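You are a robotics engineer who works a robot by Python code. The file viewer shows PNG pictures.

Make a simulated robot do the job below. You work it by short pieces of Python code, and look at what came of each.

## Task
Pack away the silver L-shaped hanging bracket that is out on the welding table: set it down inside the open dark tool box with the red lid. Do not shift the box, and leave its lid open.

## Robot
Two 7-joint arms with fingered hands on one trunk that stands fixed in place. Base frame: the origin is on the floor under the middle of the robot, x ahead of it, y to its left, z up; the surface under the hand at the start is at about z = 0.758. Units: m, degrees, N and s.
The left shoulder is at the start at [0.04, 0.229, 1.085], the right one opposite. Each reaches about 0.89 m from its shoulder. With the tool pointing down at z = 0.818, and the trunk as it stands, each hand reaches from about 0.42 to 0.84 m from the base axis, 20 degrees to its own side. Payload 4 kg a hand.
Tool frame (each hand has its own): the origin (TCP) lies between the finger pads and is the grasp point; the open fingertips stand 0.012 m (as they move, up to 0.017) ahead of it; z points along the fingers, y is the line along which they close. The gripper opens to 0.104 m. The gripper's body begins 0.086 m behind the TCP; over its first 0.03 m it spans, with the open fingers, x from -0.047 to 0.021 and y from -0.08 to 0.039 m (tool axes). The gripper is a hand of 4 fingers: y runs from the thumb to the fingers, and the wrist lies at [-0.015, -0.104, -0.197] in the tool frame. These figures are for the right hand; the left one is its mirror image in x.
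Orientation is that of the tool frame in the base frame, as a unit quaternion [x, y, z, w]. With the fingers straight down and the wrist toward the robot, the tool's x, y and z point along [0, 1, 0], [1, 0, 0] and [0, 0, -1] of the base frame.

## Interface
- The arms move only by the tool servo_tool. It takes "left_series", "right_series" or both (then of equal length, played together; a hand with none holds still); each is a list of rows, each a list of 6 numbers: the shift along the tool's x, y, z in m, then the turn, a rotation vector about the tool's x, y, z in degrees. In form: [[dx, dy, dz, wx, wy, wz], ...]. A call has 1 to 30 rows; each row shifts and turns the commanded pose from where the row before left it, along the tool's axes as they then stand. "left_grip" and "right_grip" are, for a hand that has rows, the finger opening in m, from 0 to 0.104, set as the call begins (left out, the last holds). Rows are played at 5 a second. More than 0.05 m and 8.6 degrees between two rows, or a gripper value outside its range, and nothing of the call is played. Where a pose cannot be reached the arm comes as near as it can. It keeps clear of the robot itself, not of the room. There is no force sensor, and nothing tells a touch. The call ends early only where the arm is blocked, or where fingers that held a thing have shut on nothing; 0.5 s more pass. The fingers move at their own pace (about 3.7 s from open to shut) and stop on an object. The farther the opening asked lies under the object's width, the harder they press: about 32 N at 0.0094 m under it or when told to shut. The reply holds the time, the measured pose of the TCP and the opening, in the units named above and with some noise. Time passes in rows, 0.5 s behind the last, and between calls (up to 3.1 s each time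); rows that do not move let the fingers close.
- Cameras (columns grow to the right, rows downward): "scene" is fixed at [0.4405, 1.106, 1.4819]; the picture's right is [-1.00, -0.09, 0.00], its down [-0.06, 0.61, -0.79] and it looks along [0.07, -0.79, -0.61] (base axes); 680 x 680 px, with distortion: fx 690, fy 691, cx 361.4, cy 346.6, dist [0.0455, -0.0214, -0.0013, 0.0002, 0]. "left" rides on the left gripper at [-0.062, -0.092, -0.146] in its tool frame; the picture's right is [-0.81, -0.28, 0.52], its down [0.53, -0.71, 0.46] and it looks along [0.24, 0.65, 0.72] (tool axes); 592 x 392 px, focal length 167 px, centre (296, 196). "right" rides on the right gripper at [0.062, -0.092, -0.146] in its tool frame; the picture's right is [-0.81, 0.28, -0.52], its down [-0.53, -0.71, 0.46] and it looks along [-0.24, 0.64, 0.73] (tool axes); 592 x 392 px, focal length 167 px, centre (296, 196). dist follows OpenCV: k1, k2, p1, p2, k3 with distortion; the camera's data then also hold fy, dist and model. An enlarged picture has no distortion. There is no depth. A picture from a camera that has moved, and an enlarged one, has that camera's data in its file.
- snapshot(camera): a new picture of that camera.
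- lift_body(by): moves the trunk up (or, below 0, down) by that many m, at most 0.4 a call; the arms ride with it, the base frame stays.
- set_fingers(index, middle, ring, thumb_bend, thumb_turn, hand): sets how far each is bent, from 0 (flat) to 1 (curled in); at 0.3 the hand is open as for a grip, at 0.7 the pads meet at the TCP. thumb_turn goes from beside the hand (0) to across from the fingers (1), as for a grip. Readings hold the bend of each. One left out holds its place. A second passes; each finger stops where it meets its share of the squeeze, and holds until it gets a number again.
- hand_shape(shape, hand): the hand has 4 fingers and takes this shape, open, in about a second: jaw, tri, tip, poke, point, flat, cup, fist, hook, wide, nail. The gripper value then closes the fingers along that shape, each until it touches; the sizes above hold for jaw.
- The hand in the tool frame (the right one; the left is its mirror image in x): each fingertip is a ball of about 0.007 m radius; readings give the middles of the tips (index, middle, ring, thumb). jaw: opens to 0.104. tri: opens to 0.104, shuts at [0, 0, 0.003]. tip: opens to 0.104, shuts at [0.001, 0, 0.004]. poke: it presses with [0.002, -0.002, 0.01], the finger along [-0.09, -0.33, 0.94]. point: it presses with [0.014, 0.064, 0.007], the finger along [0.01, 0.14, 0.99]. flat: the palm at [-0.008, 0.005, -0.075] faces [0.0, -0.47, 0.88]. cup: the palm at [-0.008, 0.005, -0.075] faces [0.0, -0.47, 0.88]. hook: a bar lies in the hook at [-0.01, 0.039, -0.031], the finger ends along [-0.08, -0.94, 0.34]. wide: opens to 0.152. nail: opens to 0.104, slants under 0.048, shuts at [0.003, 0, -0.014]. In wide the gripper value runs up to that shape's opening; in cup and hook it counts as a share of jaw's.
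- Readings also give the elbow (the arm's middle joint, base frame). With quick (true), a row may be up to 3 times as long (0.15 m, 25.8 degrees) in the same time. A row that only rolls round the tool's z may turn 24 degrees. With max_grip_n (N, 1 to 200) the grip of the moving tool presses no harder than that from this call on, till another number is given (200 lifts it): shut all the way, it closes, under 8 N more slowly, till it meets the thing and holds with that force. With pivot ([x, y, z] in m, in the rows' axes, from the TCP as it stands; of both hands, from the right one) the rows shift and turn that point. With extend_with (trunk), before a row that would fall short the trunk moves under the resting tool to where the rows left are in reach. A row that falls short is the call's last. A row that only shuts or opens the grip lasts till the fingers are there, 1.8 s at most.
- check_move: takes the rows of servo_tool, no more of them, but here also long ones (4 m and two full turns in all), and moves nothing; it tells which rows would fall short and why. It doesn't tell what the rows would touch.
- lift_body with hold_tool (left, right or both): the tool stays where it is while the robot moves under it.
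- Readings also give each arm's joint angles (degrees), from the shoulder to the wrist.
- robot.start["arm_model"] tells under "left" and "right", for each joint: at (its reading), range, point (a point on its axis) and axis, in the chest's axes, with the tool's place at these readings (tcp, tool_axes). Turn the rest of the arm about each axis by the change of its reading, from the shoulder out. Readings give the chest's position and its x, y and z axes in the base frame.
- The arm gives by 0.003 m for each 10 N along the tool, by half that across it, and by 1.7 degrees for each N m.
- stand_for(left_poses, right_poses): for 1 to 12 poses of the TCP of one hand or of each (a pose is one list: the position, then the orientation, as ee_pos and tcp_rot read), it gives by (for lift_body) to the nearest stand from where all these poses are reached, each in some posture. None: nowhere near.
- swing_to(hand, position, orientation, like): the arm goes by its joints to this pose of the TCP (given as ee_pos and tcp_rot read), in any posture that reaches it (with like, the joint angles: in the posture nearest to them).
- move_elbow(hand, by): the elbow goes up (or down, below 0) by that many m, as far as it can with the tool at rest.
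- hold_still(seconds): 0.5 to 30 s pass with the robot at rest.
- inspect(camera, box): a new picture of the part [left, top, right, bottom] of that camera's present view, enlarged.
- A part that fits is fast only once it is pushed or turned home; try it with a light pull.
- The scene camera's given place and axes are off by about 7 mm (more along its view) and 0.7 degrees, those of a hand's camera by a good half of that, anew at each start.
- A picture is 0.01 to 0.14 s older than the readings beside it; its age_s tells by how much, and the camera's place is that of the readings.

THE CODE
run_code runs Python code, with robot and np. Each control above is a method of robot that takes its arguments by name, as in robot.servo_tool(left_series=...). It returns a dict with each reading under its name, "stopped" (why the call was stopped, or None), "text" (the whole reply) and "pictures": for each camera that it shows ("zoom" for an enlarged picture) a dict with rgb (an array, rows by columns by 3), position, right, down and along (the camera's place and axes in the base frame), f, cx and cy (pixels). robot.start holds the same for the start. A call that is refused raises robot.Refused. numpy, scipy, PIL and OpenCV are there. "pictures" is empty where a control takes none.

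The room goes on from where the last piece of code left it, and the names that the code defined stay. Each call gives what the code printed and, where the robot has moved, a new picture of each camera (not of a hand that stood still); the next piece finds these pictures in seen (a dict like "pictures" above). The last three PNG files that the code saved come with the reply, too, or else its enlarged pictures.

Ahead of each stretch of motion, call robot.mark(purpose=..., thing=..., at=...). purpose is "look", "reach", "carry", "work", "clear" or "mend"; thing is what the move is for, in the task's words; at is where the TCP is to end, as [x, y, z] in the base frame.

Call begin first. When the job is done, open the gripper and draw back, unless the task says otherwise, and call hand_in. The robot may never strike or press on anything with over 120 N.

Request:
begin()

```text
The code runs in /workdir/runs/start0.
t: 0.0
left_ee_pos: [0.3528, 0.3959, 1.1646]
left_tcp_rot: [0.707, 0.708, 0.0, 0.0]
left_finger_gap: 0.1036
left_shape: jaw
left_bend: [0.3, 0.3, 0.3, 0.3, 0.97]
left_fingertips: [[-0.0062, 0.0572, 0.0025], [0.0109, 0.0585, 0.0045], [0.028, 0.0611, 0.0002], [0.0004, -0.059, 0.0031]]
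left_joint angles: [9.9, 98.5, 42.3, 119.6, 103.5, -98.5, 35.5]
left_elbow: [0.0525, 0.5692, 1.1564]
right_ee_pos: [0.5572, 0.0284, 1.1584]
right_tcp_rot: [0.707, 0.707, -0.001, 0.001]
right_finger_gap: 0.1038
right_shape: jaw
right_bend: [0.3, 0.3, 0.3, 0.3, 0.97]
right_fingertips: [[0.0065, 0.0578, 0.0023], [-0.0106, 0.0591, 0.004], [-0.0283, 0.0589, 0.0006], [-0.0004, -0.0596, 0.0021]]
right_joint angles: [118.5, 11.3, -80.4, 81.3, -100.2, 96.2, -111.4]
right_elbow: [0.3403, -0.2668, 1.2507]
trunk travel left (down, up): [-0.29, 0.217]
chest position: [0.0148, -0.0006, 1.0844]
chest axes: [[0.9999, 0.0004, -0.0134], [-0.0004, 1.0, 0.0], [0.0134, 0.0, 0.9999]]
at 0 s; pictures: scene, right, left
```

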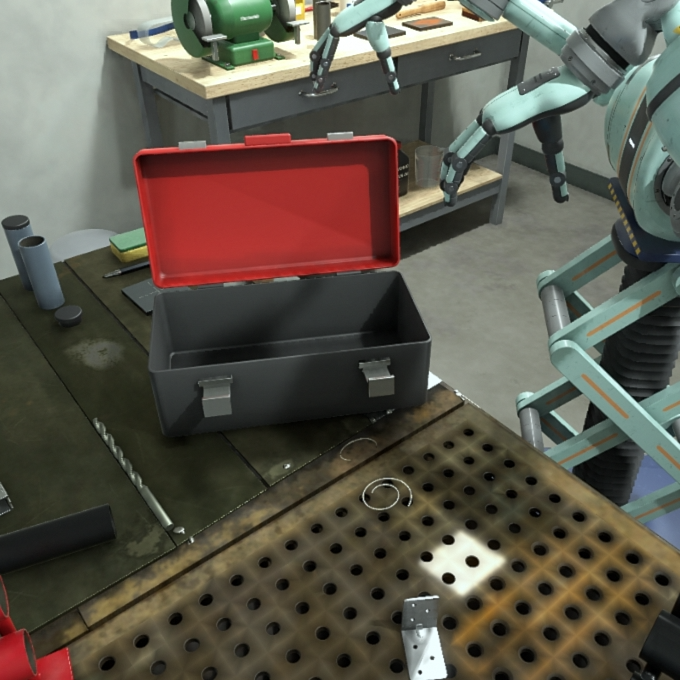

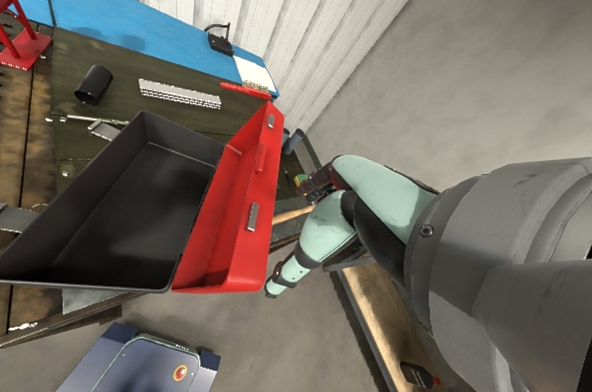

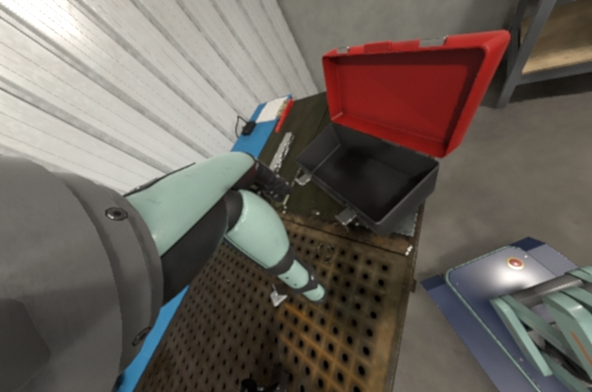

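```python
from PIL import Image
S=robot.start
print(S.keys())
for k,p in S['pictures'].items():
    print(k,{a:(b if a!='rgb' else b.shape) for a,b in p.items()})
print(S['arm_model'])
z1=robot.inspect(camera='scene',box=[365,570,475,680])
z2=robot.inspect(camera='left',box=[245,265,325,325])
for z in (z1,z2):
    print({a:(b if a!='rgb' else b.shape) for a,b in z['pictures']['zoom'].items()})
```

```text
dict_keys(['stopped', 'text', 't', 'left_ee_pos', 'left_tcp_rot', 'left_finger_gap', 'left_shape', 'left_bend', 'left_fingertips', 'left_joint angles', 'left_elbow', 'right_ee_pos', 'right_tcp_rot', 'right_finger_gap', 'right_shape', 'right_bend', 'right_fingertips', 'right_joint angles', 'right_elbow', 'trunk travel left (down, up)', 'chest position', 'chest axes', 'pictures', 'arm_model'])
scene {'position': array([0.4405, 1.106 , 1.4819]), 'right': array([-0.9955, -0.0943,  0.    ]), 'down': array([-0.0575,  0.607 , -0.7926]), 'along': array([ 0.0747, -0.7891, -0.6097]), 'f': 690.0, 'cx': 361.4, 'cy': 346.6, 'fy': 691.0, 'dist': array([ 0.0455, -0.0214, -0.0013,  0.0002,  0.    ]), 'model': 'radial', 'age_s': 0.09, 'rgb': (680, 680, 3)}
right {'position': array([0.465 , 0.091 , 1.3069]), 'right': array([ 0.2754, -0.8098,  0.5181]), 'down': array([-0.7132, -0.5335, -0.4547]), 'along': array([ 0.6446, -0.2443, -0.7245]), 'f': 167.3, 'cx': 296.0, 'cy': 196.0, 'age_s': 0.022, 'rgb': (392, 592, 3)}
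left {'position': array([0.2612, 0.3336, 1.309 ]), 'right': array([-0.274 , -0.8095, -0.5193]), 'down': array([-0.7132,  0.5333, -0.4549]), 'along': array([ 0.6451,  0.2458, -0.7235]), 'f': 167.3, 'cx': 296.0, 'cy': 196.0, 'age_s': 0.049, 'rgb': (392, 592, 3)}
{'left': {'at': [9.88, 98.45, 42.26, 119.62, 103.48, -98.45, 35.46], 'range': [[-66.0, 170.0], [-23.0, 147.0], [-147.0, 147.0], [2.0, 144.0], [-164.0, 164.0], [-115.0, 115.0], [-172.0, 172.0]], 'point': [[0.0254, 0.1579, 0.0007], [0.0254, 0.2289, 0.0007], [0.0226, 0.3311, 0.0156], [0.0345, 0.5666, 0.0745], [0.0972, 0.5333, 0.1524], [0.2128, 0.4099, 0.2845], [0.2471, 0.41, 0.2415]], 'axis': [[0.0, -1.0, 0.0], [0.9828, 0.0, 0.1848], [0.0272, -0.9891, -0.1445], [0.7963, 0.1088, -0.5951], [-0.5388, 0.5749, -0.6158], [-0.4532, -0.814, -0.3634], [-0.6233, -0.0022, 0.782]], 'slides': [False, False, False, False, False, False, False], 'tcp': [0.3226, 0.3954, 0.0901], 'tool_axes': [[-0.0006, 1.0, 0.0023], [0.9996, 0.0005, 0.0271], [0.0271, 0.0023, -0.9996]]}, 'right': {'at': [118.48, 11.31, -80.44, 81.28, -100.24, 96.23, -111.36], 'range': [[-66.0, 170.0], [-23.0, 147.0], [-147.0, 147.0], [2.0, 144.0], [-164.0, 164.0], [-115.0, 115.0], [-172.0, 172.0]], 'point': [[0.0254, -0.158, 0.0007], [0.0254, -0.2289, 0.0007], [0.1139, -0.2492, 0.0502], [0.3229, -0.2671, 0.173], [0.37, -0.184, 0.2176], [0.4164, 0.0146, 0.2839], [0.4507, 0.0146, 0.2409]], 'axis': [[0.0, -1.0, 0.0], [0.4886, 0.0, -0.8725], [0.8556, -0.1962, 0.4791], [-0.5102, -0.1629, 0.8445], [0.2164, 0.926, 0.3094], [-0.7285, 0.3641, -0.5803], [0.6227, -0.0012, -0.7824]], 'slides': [False, False, False, False, False, False, False], 'tcp': [0.5261, 0.0294, 0.0895], 'tool_axes': [[0.0006, 1.0, -0.001], [0.9996, -0.0006, 0.0265], [0.0265, -0.001, -0.9996]]}}
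{'position': array([0.4405, 1.106 , 1.4819]), 'right': array([-0.9955, -0.0943,  0.    ]), 'down': array([-0.0575,  0.607 , -0.7926]), 'along': array([ 0.0747, -0.7891, -0.6097]), 'f': 4285.8, 'cx': -22.2, 'cy': -1376.1, 'age_s': 0.09, 'rgb': (680, 680, 3)}
{'position': array([0.2612, 0.3336, 1.309 ]), 'right': array([-0.274 , -0.8095, -0.5193]), 'down': array([-0.7132,  0.5333, -0.4549]), 'along': array([ 0.6451,  0.2458, -0.7235]), 'f': 1092.9, 'cx': 367.9, 'cy': -450.8, 'age_s': 0.049, 'rgb': (392, 592, 3)}
at 0 s; pictures: 002_zoom.png, 003_zoom.png
```

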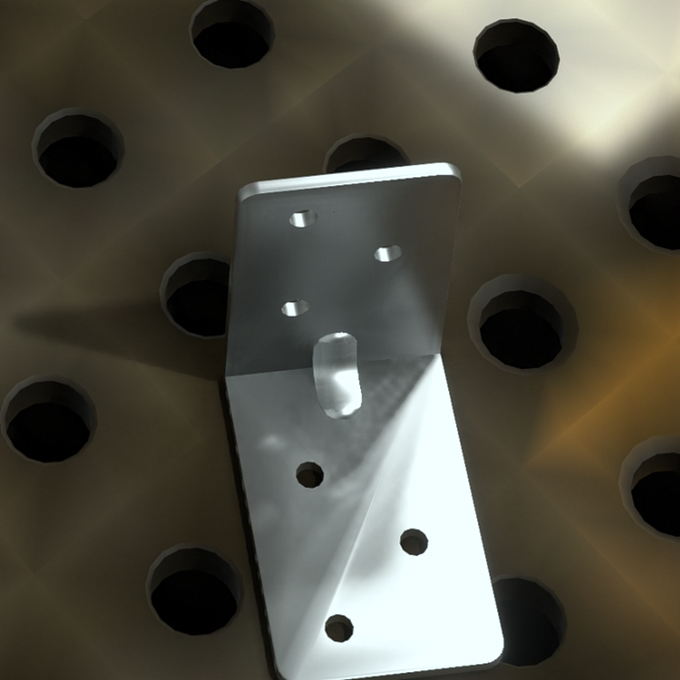

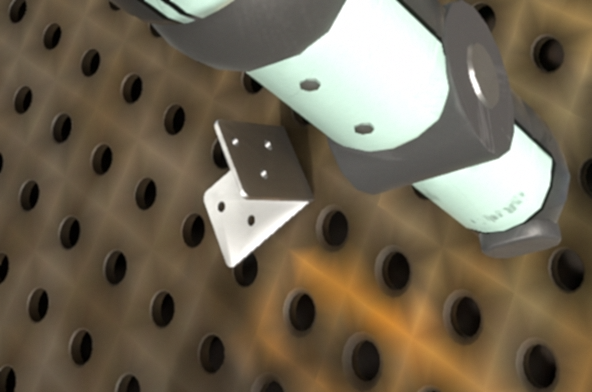

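```python
import cv2
from scipy.spatial.transform import Rotation as R
np.set_printoptions(precision=4,suppress=True)
def ray(p,u,v):
    if 'dist' in p:
        K=np.array([[p['f'],0,p['cx']],[0,p.get('fy',p['f']),p['cy']],[0,0,1]])
        x,y=cv2.undistortPoints(np.array([[[u,v]]],float),K,p['dist'])[0,0]
    else:
        x,y=(u-p['cx'])/p['f'],(v-p['cy'])/p['f']
    d=p['right']*x+p['down']*y+p['along']
    return p['position'],d/np.linalg.norm(d)
def onz(p,u,v,z):
    o,d=ray(p,u,v); return o+d*(z-o[2])/d[2]
def tri(*obs):
    A=np.zeros((3,3));b=np.zeros(3);rs=[]
    for p,u,v in obs:
        o,d=ray(p,u,v);M=np.eye(3)-np.outer(d,d);A+=M;b+=M@o;rs.append((o,M))
    X=np.linalg.solve(A,b)
    return X,[round(float(np.linalg.norm(M@(X-o))),4) for o,M in rs]
def proj(p,X):
    d=np.array(X)-p['position'];x,y,z=d@p['right'],d@p['down'],d@p['along']
    if 'dist' in p:
        K=np.array([[p['f'],0,p['cx']],[0,p.get('fy',p['f']),p['cy']],[0,0,1]])
        return cv2.projectPoints(np.array([[x,y,z]]),np.zeros(3),np.zeros(3),K,p['dist'])[0][0,0]
    return np.array([p['cx']+p['f']*x/z,p['cy']+p['f']*y/z])
A=z1['pictures']['zoom'];B=z2['pictures']['zoom']
for n,a,b in [('top +x',(240,188),(216,122)),('top -x',(460,168),(243,196)),('bend -x',(441,354),(309,201)),('toe -x',(505,662),(231,268)),('toe +x',(279,684),(203,195)),('h1',(302,218),(235,142)),('h2',(387,253),(263,174)),('h3',(294,308),(268,145)),('h5',(414,541),(251,220)),('h6',(339,628),(221,206)),('hole',(523,322),(333,227)),('hole',(520,620),(245,268))]:
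    print(n,tri((A,*a),(B,*b)), onz(A,*a,0.760), onz(B,*b,0.760))
z3=robot.inspect(camera='scene',box=[120,120,460,460])
z4=robot.inspect(camera='left',box=[270,20,530,260])
z5=robot.inspect(camera='right',box=[0,90,300,310])
```

```text
top +x (array([0.4334, 0.6842, 0.8195]), [0.0019, 0.0019]) [0.4347 0.6456 0.76  ] [0.4521 0.7272 0.76  ]
top -x (array([0.3961, 0.6764, 0.8193]), [0.0015, 0.0015]) [0.3937 0.6375 0.76  ] [0.4108 0.7182 0.76  ]
bend -x (array([0.3955, 0.6771, 0.7618]), [0.0016, 0.0016]) [0.3969 0.6756 0.76  ] [0.3944 0.6786 0.76  ]
toe -x (array([0.3836, 0.7325, 0.7611]), [0.0021, 0.0021]) [0.3855 0.7313 0.76  ] [0.3818 0.7337 0.76  ]
toe +x (array([0.4217, 0.7411, 0.7633]), [0.0023, 0.0023]) [0.4238 0.7388 0.76  ] [0.4204 0.7439 0.76  ]
h1 (array([0.423 , 0.6823, 0.8094]), [0.0012, 0.0012]) [0.4229 0.6507 0.76  ] [0.4377 0.717  0.76  ]
h2 (array([0.4075, 0.6789, 0.7955]), [0.0013, 0.0013]) [0.4071 0.6564 0.76  ] [0.4162 0.7031 0.76  ]
h3 (array([0.4231, 0.6822, 0.7811]), [0.0012, 0.0012]) [0.4238 0.6691 0.76  ] [0.4284 0.6963 0.76  ]
h5 (array([0.3996, 0.7135, 0.763 ]), [0.002, 0.002]) [0.4013 0.7113 0.76  ] [0.3984 0.716  0.76  ]
h6 (array([0.4122, 0.7305, 0.7635]), [0.0019, 0.0019]) [0.4139 0.7281 0.76  ] [0.4112 0.7334 0.76  ]
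hole (array([0.3804, 0.668 , 0.7594]), [0.0017, 0.0017]) [0.3821 0.6679 0.76  ] [0.3786 0.668  0.76  ]
hole (array([0.381 , 0.7244, 0.7603]), [0.0021, 0.0021]) [0.383  0.7237 0.76  ] [0.379  0.7251 0.76  ]
at 0 s; pictures: 004_zoom.png, 005_zoom.png, 006_zoom.png
```

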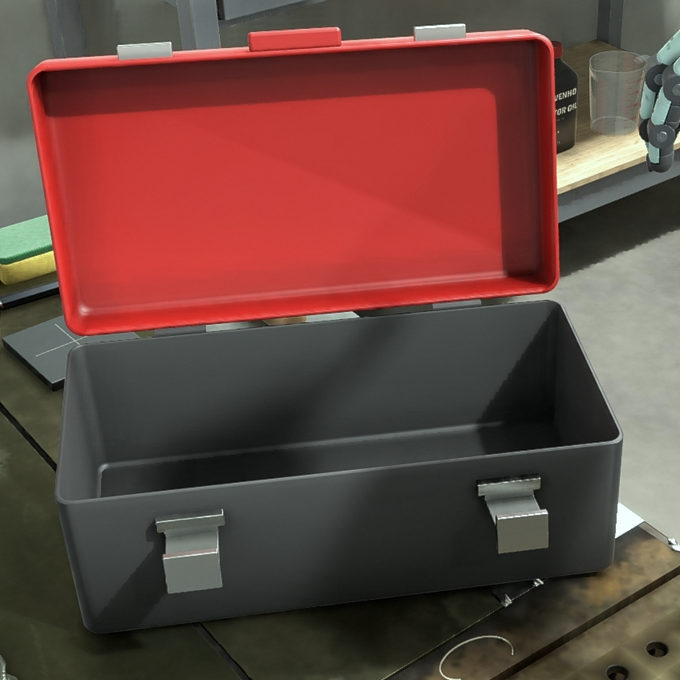

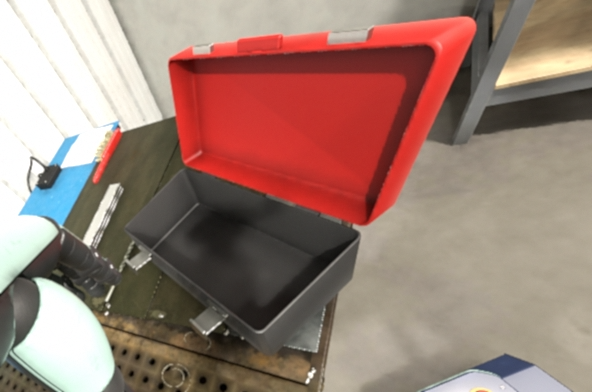

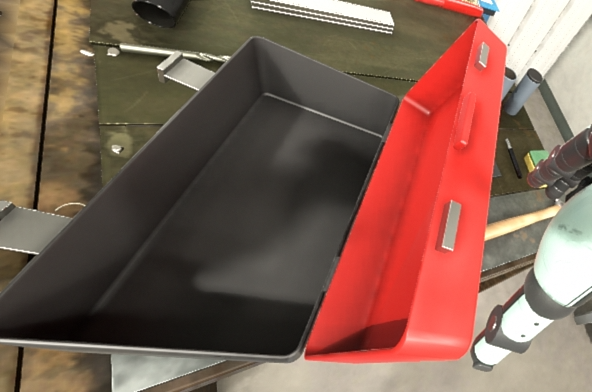

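```python
C=z3['pictures']['zoom'];D=z4['pictures']['zoom'];E=z5['pictures']['zoom']
P={}
for n,o in dict(front_far=[(C,56,502),(D,124,228),(E,254,36)],back_far=[(C,69,346),(D,184,168),(E,402,97)],back_near=[(C,560,299),(D,361,232),(E,299,361)],front_near=[(C,624,441),(D,259,333)],
   floor_back_far=[(C,101,466),(D,198,204),(E,386,136)],floor_front_far=[(D,153,250),(E,264,95)],lid_far=[(C,30,64),(D,168,59),(E,477,19)],lid_near=[(C,551,35),(D,441,42),(E,407,346)],bottom_front_near=[(C,612,570),(D,271,356)],
   lid_handle=[(C,296,38),(D,260,42),(E,466,118)]).items():
    P[n],e=tri(*o);print(n,P[n],e)
print(onz(C,90,632,0.758),onz(C,612,570,0.758))
z6=robot.inspect(camera='scene',box=[500,500,680,680])
z7=robot.inspect(camera='left',box=[170,230,420,392])
```

```text
front_far [0.7915 0.4234 0.8939] [0.002, 0.0041, 0.0024]
back_far [0.8523 0.228  0.8887] [0.0047, 0.0027, 0.0026]
back_near [0.4733 0.1138 0.8837] [0.0047, 0.006, 0.0025]
front_near [0.4165 0.3106 0.8863] [0.0026, 0.0026]
floor_back_far [0.8455 0.2342 0.7734] [0.0051, 0.0036, 0.0042]
floor_front_far [0.7667 0.3992 0.8061] [0.0001, 0.0001]
lid_far [0.8601 0.1698 1.0928] [0.0019, 0.0051, 0.0034]
lid_near [0.4916 0.0544 1.0865] [0.0067, 0.0042, 0.003]
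bottom_front_near [0.4174 0.3096 0.7605] [0.002, 0.002]
lid_handle [0.679  0.1054 1.0985] [0.0066, 0.0038, 0.003]
[0.795  0.4114 0.758 ] [0.4155 0.308  0.758 ]
at 0 s; pictures: 007_zoom.png, 008_zoom.png
```

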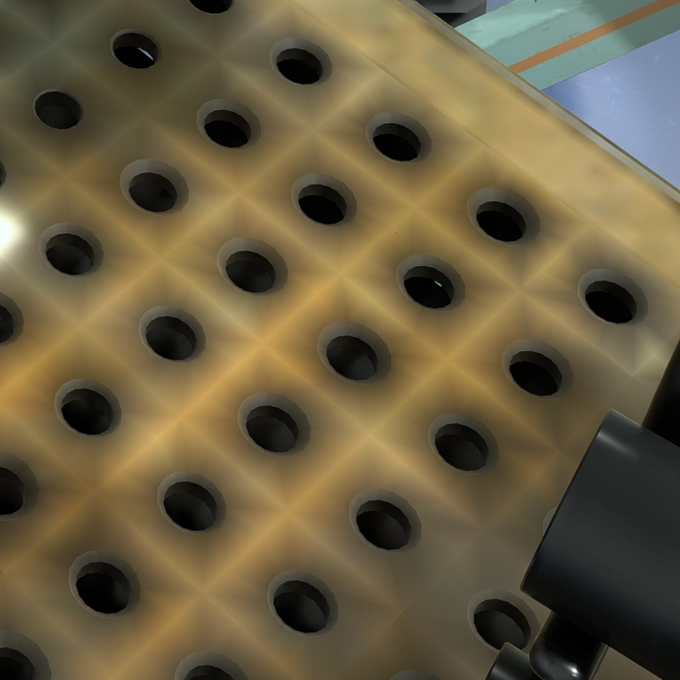

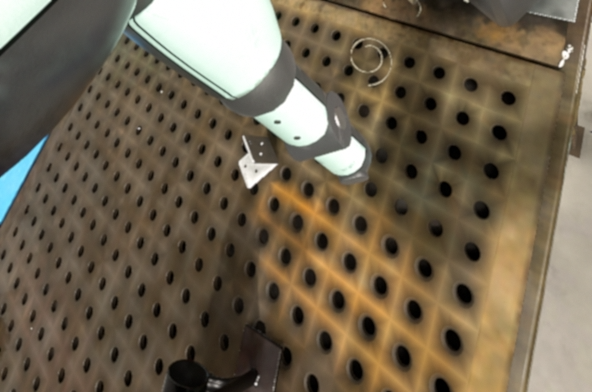

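```python
def Rdown(yaw):
    a=np.radians(yaw);y=np.array([np.cos(a),np.sin(a),0]);z=np.array([0,0,-1.]);return R.from_matrix(np.c_[np.cross(y,z),y,z])
def rows_from(p0,R0,poses):
    rows=[]
    for p,Rr in poses:
        rows.append([float(x) for x in np.r_[R0.inv().apply(np.array(p)-p0),np.degrees((R0.inv()*Rr).as_rotvec())]]);p0,R0=np.array(p),Rr
    return rows
def pose(r): return np.array(r['left_ee_pos']),R.from_quat(r['left_tcp_rot'])
def show(r):
    for k in ['stopped','t','left_ee_pos','left_tcp_rot','left_finger_gap','left_bend','left_fingertips','left_joint angles','left_elbow','right_ee_pos','chest position']: print(k,r.get(k))
p0,R0=pose(S)
way=[([0.413,0.68,0.90],Rdown(102)),([0.413,0.68,0.80],Rdown(102)),([0.413,0.68,0.90],Rdown(102)),([0.48,0.52,0.99],Rdown(60)),([0.60,0.275,0.99],Rdown(12)),([0.60,0.275,0.805],Rdown(12))]
print(robot.check_move(left_series=rows_from(p0,R0,way))['text'])
F=z6['pictures']['zoom'];G=z7['pictures']['zoom']
print(onz(G,247,327,0.765),onz(G,283,348,0.765),tri((F,570,500),(G,185,370)))
z8=robot.inspect(camera='scene',box=[150,300,410,400])
z9=robot.inspect(camera='left',box=[290,115,445,240])
```

```text
every row is in reach
left fingertips at the last pose, as now bent (base frame): [[0.658, 0.282, 0.803], [0.655, 0.299, 0.802], [0.653, 0.316, 0.806], [0.542, 0.264, 0.804]]
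[0.2427 0.7671 0.765 ] [0.215  0.7203 0.765 ] (array([0.2245, 0.7443, 0.8988]), [0.0096, 0.0096])
at 0 s; pictures: scene, 010_zoom.png, 011_zoom.png
```

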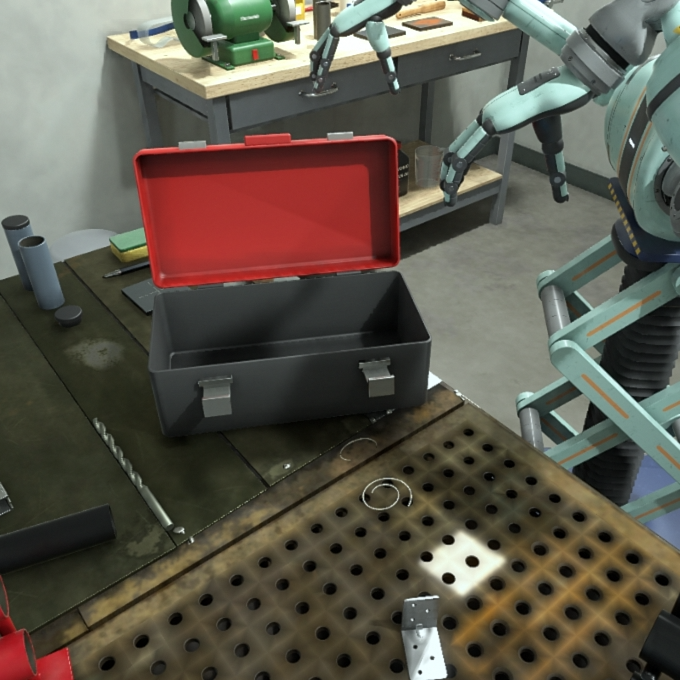

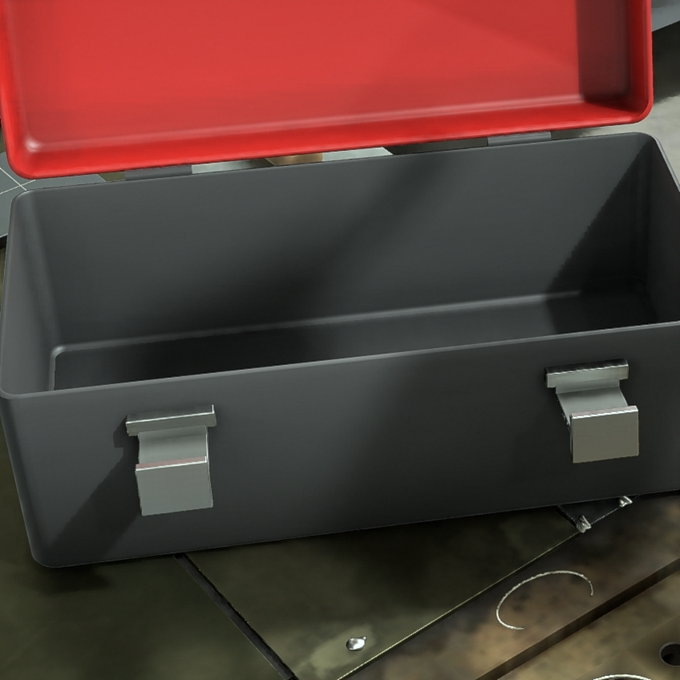

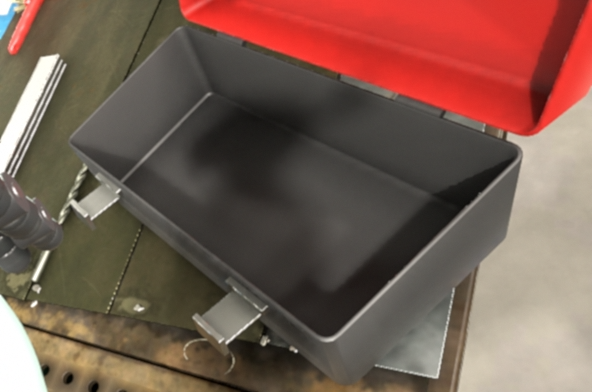

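```python
def prof(n,ramp=0.3):
    t=(np.arange(n)+0.5)/n
    v=np.minimum(1,np.minimum(t,1-t)/ramp);v=np.sin(v*np.pi/2)
    return np.cumsum(v)/v.sum()
def bez(Ps,s):
    Ps=[np.array(p,float) for p in Ps]
    while len(Ps)>1: Ps=[a*(1-s)+b*s for a,b in zip(Ps[:-1],Ps[1:])]
    return Ps[0]
def path(Ps,Ra,Rb,n,ramp=0.3):
    ss=np.linspace(0,1,400);pts=np.array([bez(Ps,s) for s in ss]);L=np.r_[0,np.cumsum(np.linalg.norm(np.diff(pts,axis=0),axis=1))]
    rv=(Ra.inv()*Rb).as_rotvec()
    return [(bez(Ps,np.interp(u*L[-1],L,ss)),Ra*R.from_rotvec(rv*u)) for u in prof(n,ramp)]
def lim(rows):
    a=np.array(rows);return np.linalg.norm(a[:,:3],axis=1).max(),np.linalg.norm(a[:,3:],axis=1).max()
pre=np.array([0.414,0.680,0.868])
rows=rows_from(p0,R0,path([p0,[0.414,0.68,1.05],pre],R0,Rdown(102),17))
print(lim(rows))
robot.mark(purpose='reach',thing='silver L-shaped hanging bracket',at=[0.414,0.680,0.80])
r=robot.hand_shape(shape='tri',hand='left')
r=robot.servo_tool(left_series=rows,left_grip=0.045)
show(r)
za=robot.inspect(camera='scene',box=[330,470,540,680])
c=proj(r['pictures']['left'],[0.414,0.69,0.80]);print(c)
zb=robot.inspect(camera='left',box=[int(c[0]-60),int(c[1]-40),int(c[0]+60),int(c[1]+40)])
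```

```text
(np.float64(0.033155061528418656), np.float64(7.6524404436840125))
stopped None
t 5.6
left_ee_pos [0.4138, 0.6808, 0.8696]
left_tcp_rot [-0.106, 0.994, 0.001, 0.0]
left_finger_gap 0.0444
left_bend [0.53, 0.53, 0.95, 0.53, 1.0]
left_fingertips [[-0.0094, 0.0282, 0.0041], [0.0073, 0.0295, 0.0041], [0.0245, -0.0069, -0.0548], [0.0002, -0.03, 0.0039]]
left_joint angles [-24.4, 100.4, 13.2, 91.6, 63.8, -89.5, 110.3]
left_elbow [0.0959, 0.5675, 1.1313]
right_ee_pos [0.5574, 0.0293, 1.1598]
chest position [0.0143, -0.0006, 1.0808]
Traceback (most recent call last):
  File "code5", line 24, in <module>
    c=proj(r['pictures']['left'],[0.414,0.69,0.80]);print(c)
           ~~~~~~~~~~~~~^^^^^^^^
KeyError: 'left'
at 6 s; pictures: scene, left, 015_zoom.png
```

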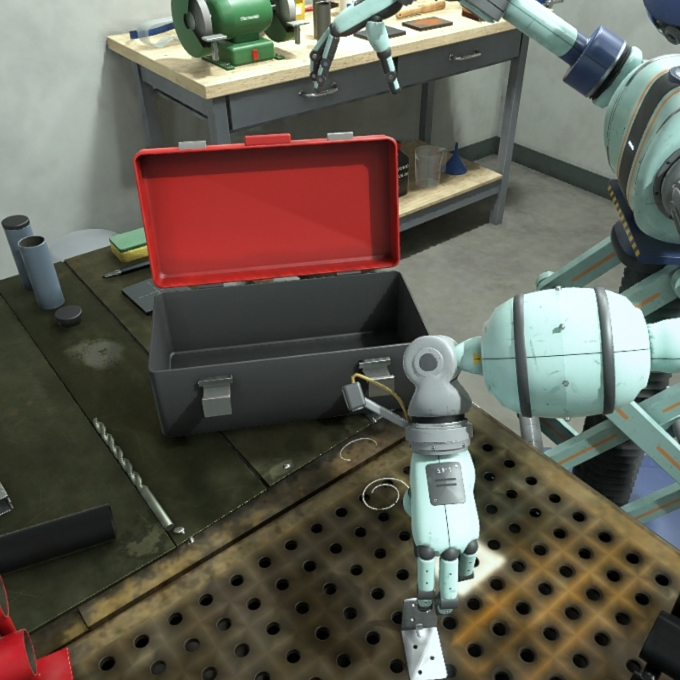

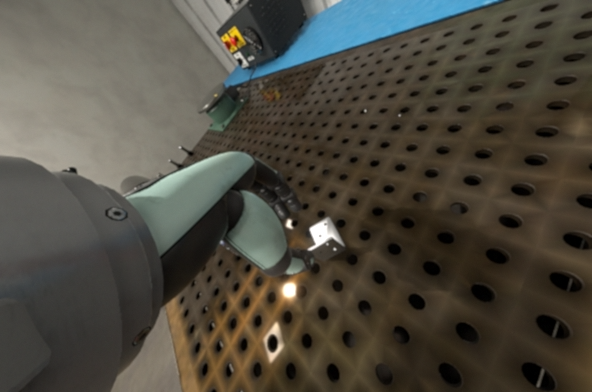

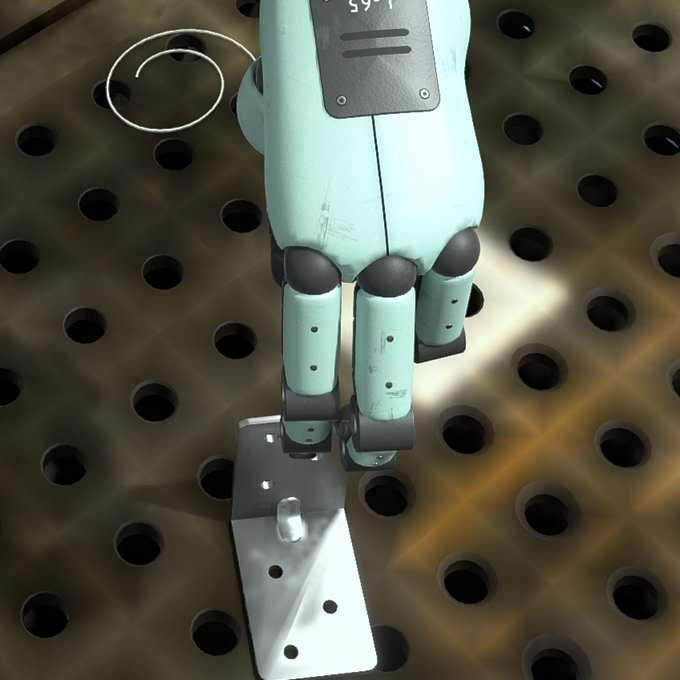

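```python
zb=robot.inspect(camera='left',box=[262,205,367,280])
H=zb['pictures']['zoom'];ZA=za['pictures']['zoom']
p1,R1=pose(r)
for t in r['left_fingertips']:
    X=p1+R1.apply(t);print(X,proj(H,X),proj(ZA,X))
for X in [[0.4334, 0.6842, 0.8195],[0.3961, 0.6764, 0.8193],[0.4334,0.6842,0.759],[0.3961,0.6764,0.759],[0.4217, 0.7411, 0.762]]: print(X,proj(H,X))
```

```text
[0.417  0.7104 0.8656] [209.6945   1.0352] [300.2183 419.3247]
[0.4004 0.7081 0.8656] [149.3853  34.3572] [354.7068 417.3445]
[0.3913 0.6688 0.9244] [-86.5468 122.7786] [398.8561 193.6332]
[0.4199 0.6514 0.8656] [256.252  262.7116] [295.7978 257.26  ]
[0.4334, 0.6842, 0.8195] [377.3215 148.8744]
[0.3961, 0.6764, 0.8193] [246.4111 221.0941]
[0.4334, 0.6842, 0.759] [454.4991 210.0977]
[0.3961, 0.6764, 0.759] [342.3478 267.9149]
[0.4217, 0.7411, 0.762] [371.5702  48.1914]
at 6 s; pictures: 017_zoom.png
```

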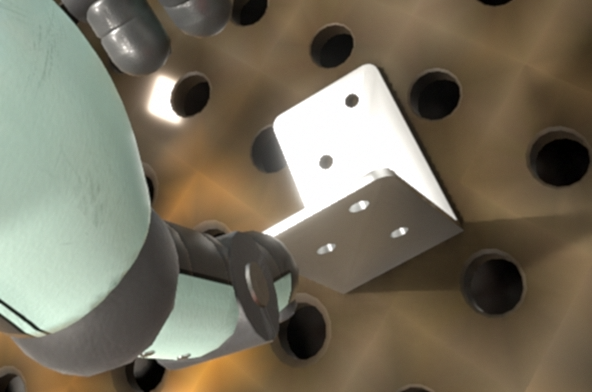

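```python
for n,a,b,h in [('top +x',(240,188),(216,122),(389,167)),('h1',(302,218),(235,142),(359,206)),('h2',(387,253),(263,174),(326,249)),('h3',(294,308),(268,145),(399,232)),('h5',(414,541),(251,220),(326,162)),('h6',(339,628),(221,206),(352,100)),('toe-x',(505,662),(231,268),(271,119)),('toe+x',(279,684),(203,195),(373,61))]:
    print(n,tri((B,*b),(H,*h)),tri((A,*a),(H,*h)),tri((A,*a),(B,*b),(H,*h)))
a,b=onz(H,463,229,0.758),onz(H,345,294,0.758);print(a,b,(a+b)/2,np.degrees(np.arctan2(*(a-b)[[1,0]])))
a,b=onz(A,226,377,0.761),onz(A,441,354,0.761);print(a,b,(a+b)/2,np.degrees(np.arctan2(*(a-b)[[1,0]])))
```

```text
top +x (array([0.4329, 0.6828, 0.8174]), [0.0029, 0.0029]) (array([0.4346, 0.6808, 0.8155]), [0.0006, 0.0006]) (array([0.4337, 0.6826, 0.8178]), [0.0015, 0.0034, 0.0027])
h1 (array([0.4218, 0.6775, 0.8121]), [0.0029, 0.0029]) (array([0.4224, 0.6779, 0.8042]), [0.0017, 0.0017]) (array([0.4225, 0.6798, 0.8082]), [0.0019, 0.003, 0.0036])
h2 (array([0.4061, 0.6735, 0.7992]), [0.0029, 0.0029]) (array([0.4065, 0.6741, 0.7902]), [0.0022, 0.0022]) (array([0.4068, 0.6762, 0.7945]), [0.0023, 0.0031, 0.004])
h3 (array([0.4218, 0.6771, 0.7847]), [0.0028, 0.0028]) (array([0.4225, 0.6777, 0.7755]), [0.0018, 0.0018]) (array([0.4226, 0.6797, 0.7799]), [0.002, 0.003, 0.0037])
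h5 (array([0.3979, 0.71  , 0.7644]), [0.0026, 0.0026]) (array([0.3994, 0.71  , 0.7592]), [0.002, 0.002]) (array([0.399 , 0.7116, 0.7619]), [0.0024, 0.0029, 0.003])
h6 (array([0.4107, 0.7275, 0.7639]), [0.0026, 0.0026]) (array([0.4123, 0.7273, 0.7596]), [0.0017, 0.0017]) (array([0.4118, 0.7287, 0.7621]), [0.0023, 0.0029, 0.0028])
toe-x (array([0.3815, 0.7299, 0.7627]), [0.0015, 0.0015]) (array([0.3834, 0.7302, 0.7599]), [0.0023, 0.0023]) (array([0.3828, 0.7312, 0.7609]), [0.0029, 0.0021, 0.0023])
toe+x (array([0.4201, 0.739 , 0.7625]), [0.0026, 0.0026]) (array([0.4222, 0.7381, 0.7596]), [0.0017, 0.0017]) (array([0.4214, 0.7395, 0.7617]), [0.0025, 0.0031, 0.0026])
[0.4341 0.6788 0.758 ] [0.395  0.6693 0.758 ] [0.4145 0.674  0.758 ] 13.656509173632635
[0.4355 0.6843 0.761 ] [0.397  0.6762 0.761 ] [0.4162 0.6803 0.761 ] 11.91209392685116
at 6 s; pictures: none, as the robot has not moved
```

```python
g=np.array([0.4140,0.6770,0.799]);Rg=Rdown(102.5)
rows=rows_from(pre,Rdown(102),path([pre,[g[0],g[1],0.84],g],Rdown(102),Rg,6))
r=robot.servo_tool(left_series=rows,left_grip=0.03)
show(r)
if r['stopped'] is None:
    r=robot.servo_tool(left_series=[[0]*6],left_grip=0.0,max_grip_n=25)
    show(r)
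zb=robot.inspect(camera='left',box=[255,165,375,265])
za=robot.inspect(camera='scene',box=[350,540,490,680])
```

```text
stopped None
t 7.2
left_ee_pos [0.4152, 0.6788, 0.8]
left_tcp_rot [-0.106, 0.994, 0.001, 0.0]
left_finger_gap 0.0308
left_bend [0.59, 0.59, 0.95, 0.58, 1.0]
left_fingertips [[-0.0087, 0.0207, 0.0035], [0.0092, 0.0217, 0.0036], [0.0245, -0.0069, -0.0548], [0.0, -0.0234, 0.0025]]
left_joint angles [-39.2, 103.7, 14.4, 90.1, 65.3, -78.5, 118.2]
left_elbow [0.1174, 0.5627, 1.1297]
right_ee_pos [0.5576, 0.0293, 1.1597]
chest position [0.0144, -0.0005, 1.0808]
stopped None
t 8.7
left_ee_pos [0.4151, 0.6787, 0.7999]
left_tcp_rot [-0.106, 0.994, 0.001, 0.0]
left_finger_gap 0.0001
left_bend [0.7, 0.71, 0.96, 0.7, 1.0]
left_fingertips [[-0.0085, 0.0052, 0.0046], [0.009, 0.006, 0.0036], [0.0253, -0.0065, -0.0574], [0.0, -0.0069, 0.0024]]
left_joint angles [-39.1, 103.7, 14.4, 90.1, 65.3, -78.6, 118.1]
left_elbow [0.1174, 0.5627, 1.1297]
right_ee_pos [0.5576, 0.0293, 1.1596]
chest position [0.0145, -0.0005, 1.0807]
at 9 s; pictures: scene, left, 020_zoom.png, 021_zoom.png
```

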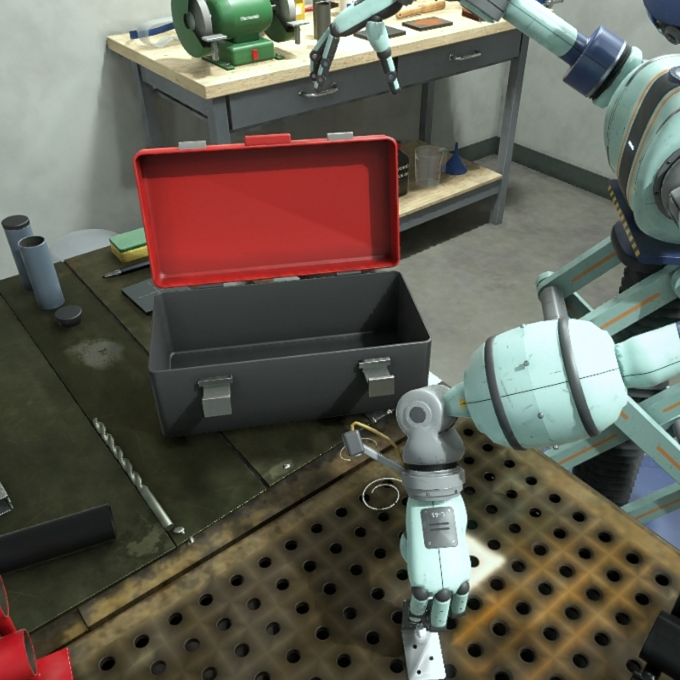

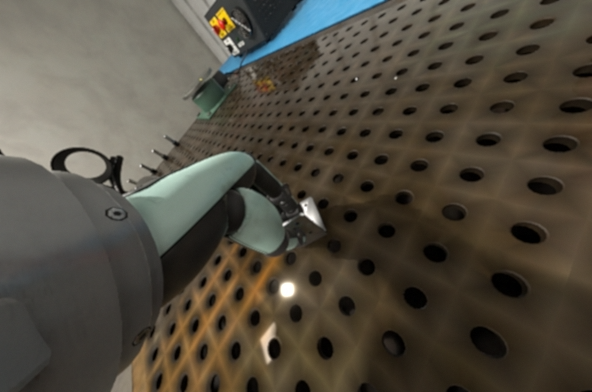

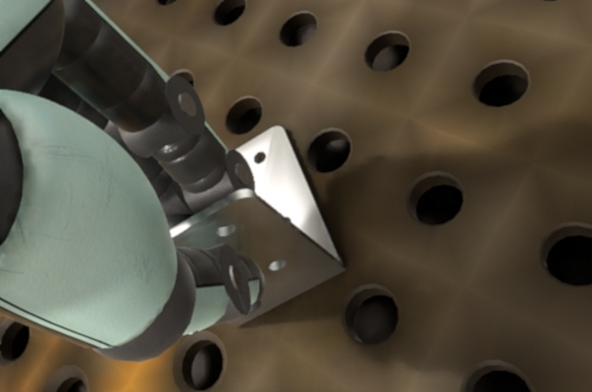

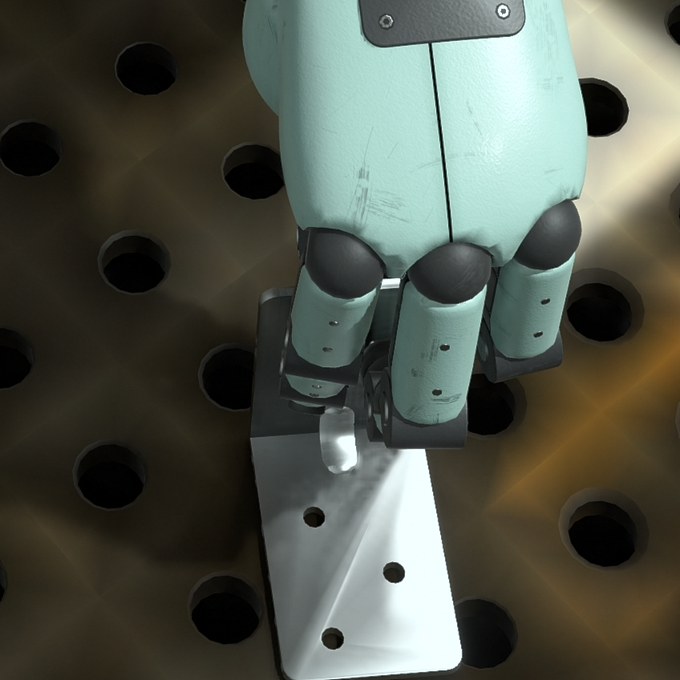

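```python
H0=zb['pictures']['zoom']
robot.mark(purpose='carry',thing='silver L-shaped hanging bracket',at=[0.61,0.272,0.81])
up=np.array([0.416,0.672,0.87])
rows=rows_from(g,Rg,path([g,g+[0,0,0.045],up],Rg,Rg,6))
r=robot.servo_tool(left_series=rows)
show(r)
zb=robot.inspect(camera='left',box=[255,165,375,265])
za=robot.inspect(camera='scene',box=[350,540,490,680])
```

```text
stopped None
t 10.3
left_ee_pos [0.4163, 0.6723, 0.8725]
left_tcp_rot [-0.11, 0.994, -0.001, 0.001]
left_finger_gap 0.0001
left_bend [0.7, 0.71, 1.0, 0.7, 1.0]
left_fingertips [[-0.0066, 0.0056, 0.004], [0.0098, 0.0042, 0.0036], [0.0246, -0.0039, -0.0658], [-0.0004, -0.0066, 0.0026]]
left_joint angles [-24.5, 101.4, 13.1, 92.6, 64.9, -90.1, 111.9]
left_elbow [0.0961, 0.5616, 1.1367]
right_ee_pos [0.5576, 0.0294, 1.1596]
chest position [0.0145, -0.0005, 1.0808]
at 10 s; pictures: scene, left, 024_zoom.png, 025_zoom.png
```

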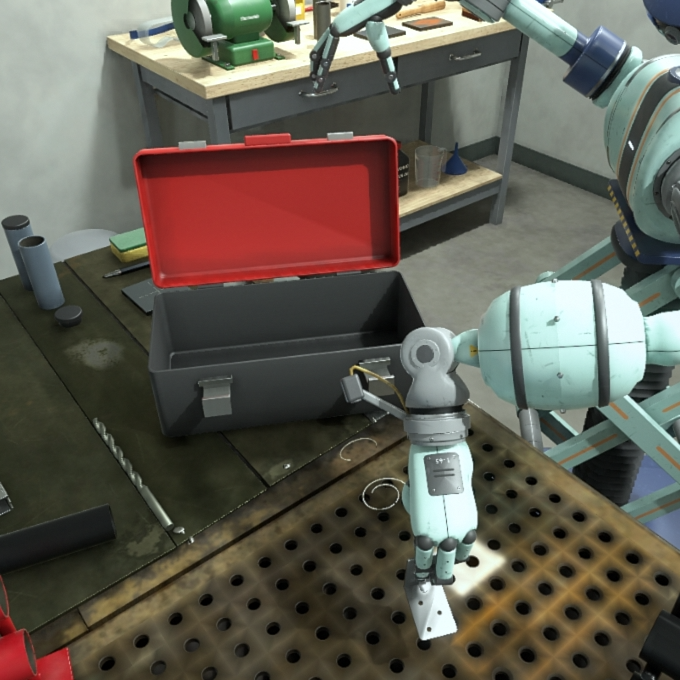

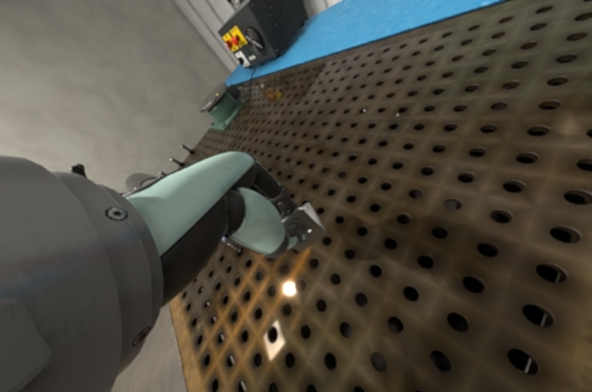

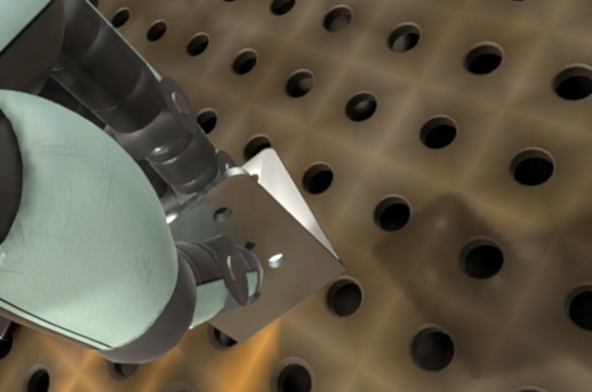

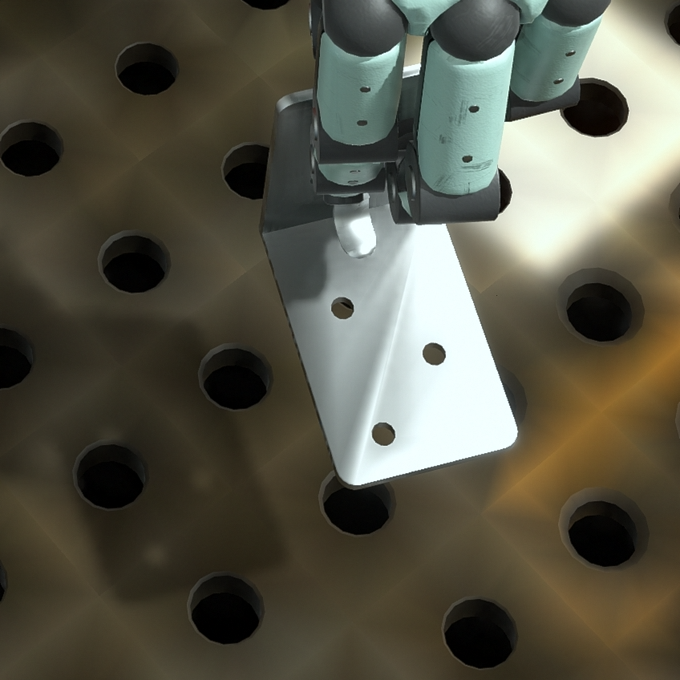

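```python
from scipy.optimize import least_squares
H1=zb['pictures']['zoom'];A1=za['pictures']['zoom']
pg,Rgm=np.array([0.4151, 0.6787, 0.7999]),R.from_quat([-0.106, 0.994, 0.001, 0.0])
# model in tool frame at the grasp
M=dict(top=[-0.020,-0.001,-0.018],heelA=[-0.020,-0.002,0.042],heelB=[0.020,-0.002,0.042],toeA=[-0.019,0.057,0.0395],toeB=[0.019,0.057,0.0395],h1=[-0.008,-0.002,-0.008],h3=[-0.008,-0.002,0.020],h4=[-0.008,0.020,0.0395],h5=[0.008,0.034,0.0395],h6=[-0.008,0.048,0.0395],inA=[-0.02,0.0005,0.0395])
h0=dict(top=(250,189),heelA=(344,268),heelB=(240,327),toeA=(281,125),h1=(226,231),h3=(277,265))
a0=dict(top=(260,292),inA=(251,437),h4=(314,517),h5=(394,572),h6=(332,638),toeB=(461,665),toeA=(285,679))
h1=dict(top=(245,168),heelA=(346,269),heelB=(240,343),toeA=(271,148),h1=(222,214),h3=(276,260))
a1=dict(top=(277,99),inA=(262,232),h4=(342,308),h5=(434,354),h6=(383,433),toeB=(517,443),toeA=(343,485))
bh={k:np.array(v)-proj(H0,pg+Rgm.apply(M[k])) for k,v in h0.items()}
ba={k:np.array(v)-proj(A1,pg+Rgm.apply(M[k])) for k,v in a0.items()}
print(bh,ba)
def fit(obs,p,Rr):
    def f(x):
        e=[]
        for cam,o,b in obs:
            for k,v in o.items(): e+=list(proj(cam,p+Rr.apply(R.from_rotvec(x[3:]).apply(M[k])+x[:3]))+b[k]-v)
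        return e
    s=least_squares(f,np.zeros(6));return s.x,np.abs(s.fun).max()
p2,R2=pose(r)
x,e=fit([(H1,h1,bh),(A1,a1,ba)],p2,R2);print(x[:3],np.degrees(x[3:]),e)
for k in M: print(k,R.from_rotvec(x[3:]).apply(M[k])+x[:3])
for t in r['left_fingertips']: print(R.from_rotvec(x[3:]).inv().apply(np.array(t)-x[:3]))
zb=robot.inspect(camera='left',box=[255,165,375,265])
```

```text
{'top': array([-2.0909,  9.8467]), 'heelA': array([-2.6543, 10.7145]), 'heelB': array([-1.2698, 10.2274]), 'toeA': array([3.6607, 5.0163]), 'h1': array([-7.9284, 10.0951]), 'h3': array([-5.5204, 10.827 ])} {'top': array([-3.1135,  1.3834]), 'inA': array([-3.8129, -2.7127]), 'h4': array([-7.595,  3.046]), 'h5': array([-9.758 ,  6.7636]), 'h6': array([-12.6321,   3.3777]), 'toeB': array([-13.5577,   4.4843]), 'toeA': array([-17.2947,  -1.8727])}
[-0.0008  0.0031  0.0001] [ 6.6412  1.7612 -9.0443] 6.893530709105278
top [-0.0211  0.0073 -0.0171]
heelA [-0.02   -0.0007  0.0423]
heelB [ 0.0195 -0.0069  0.0407]
toeA [-0.0097  0.0573  0.0465]
toeB [0.0278 0.0514 0.045 ]
h1 [-0.0092  0.0033 -0.0078]
h3 [-0.0086  0.      0.02  ]
h4 [-0.0047  0.0193  0.0419]
h5 [0.0133 0.0306 0.0428]
h6 [-0.0003  0.0468  0.045 ]
inA [-0.0197  0.002   0.0401]
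[-0.0062  0.002   0.0035]
[0.0102 0.0032 0.0036]
[ 0.0288 -0.0102 -0.064 ]
[ 0.0018 -0.0091  0.0037]
at 10 s; pictures: 027_zoom.png
```

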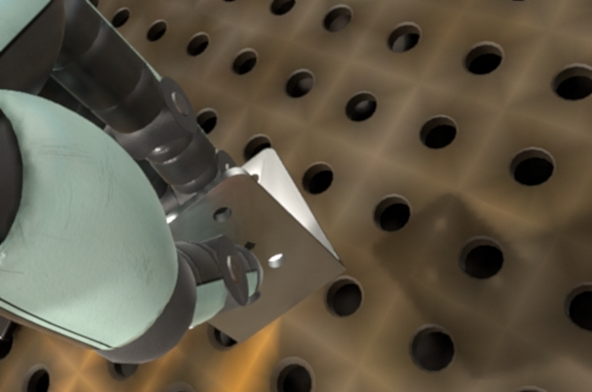

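```python
over=np.array([0.61,0.277,0.935]);Ro=Rdown(8)*R.from_rotvec(np.radians([-6,-1,0]))
ps=path([up,up+[0.005,-0.02,0.12],[0.56,0.38,1.04],[0.61,0.277,1.04],over],Rg,Ro,22)
ux=np.array([np.cos(np.radians(16.8)),np.sin(np.radians(16.8)),0]);uy=np.array([-ux[1],ux[0],0]);bc=np.array([0.633,0.269,0])
rim=np.vstack([np.linspace(P[a],P[b],80) for a,b in [('front_far','front_near'),('front_near','back_near'),('back_near','back_far'),('back_far','front_far')]])
lid=np.vstack([np.linspace(P['back_near']*(1-s)+P['lid_near']*s,P['back_far']*(1-s)+P['lid_far']*s,60) for s in np.linspace(0,1,30)])
bp=np.array([R.from_rotvec(x[3:]).apply(M[k])+x[:3] for k in M])
from scipy.spatial.distance import cdist
c1=min(cdist(p+Rr.apply(bp),rim).min() for p,Rr in ps);c2=min(cdist([p+Rr.apply([-0.062,-0.092,-0.146])],lid).min() for p,Rr in ps)
rows=rows_from(up,Rg,ps);ck=robot.check_move(left_series=rows)['text']
print(c1,c2,lim(rows),ck)
if c1>0.04 and c2>0.06 and 'every row' in ck:
    r=robot.servo_tool(left_series=rows);show(r)
    zb=robot.inspect(camera='left',box=[255,165,375,265])
    c=proj(S['pictures']['scene'],over+[0.02,0,-0.02])
    za=robot.inspect(camera='scene',box=[int(c[0]-60),int(c[1]-60),int(c[0]+60),int(c[1]+60)])
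    zr=robot.inspect(camera='right',box=[0,90,300,310])
```

```text
0.06876290372260559 0.1252661906895314 (np.float64(0.0310286491321945), np.float64(5.495210711578734)) every row is in reach
left fingertips at the last pose, as now bent (base frame): [[0.617, 0.271, 0.932], [0.613, 0.287, 0.933], [0.595, 0.302, 1.0], [0.604, 0.276, 0.933]]
stopped None
t 15.1
left_ee_pos [0.6094, 0.2762, 0.9347]
left_tcp_rot [0.654, 0.754, 0.036, 0.04]
left_finger_gap 0.0001
left_bend [0.7, 0.7, 1.0, 0.7, 1.0]
left_fingertips [[-0.0066, 0.0056, 0.004], [0.0091, 0.0053, 0.0046], [0.0259, -0.0038, -0.0647], [0.0015, -0.0062, 0.0019]]
left_joint angles [-46.8, 133.7, 39.1, 109.3, 65.2, -47.5, 81.0]
left_elbow [0.2397, 0.4626, 1.2377]
right_ee_pos [0.5576, 0.0293, 1.1597]
chest position [0.015, 0.0004, 1.0853]
at 15 s; pictures: scene, left, 030_zoom.png, 031_zoom.png, 032_zoom.png
```

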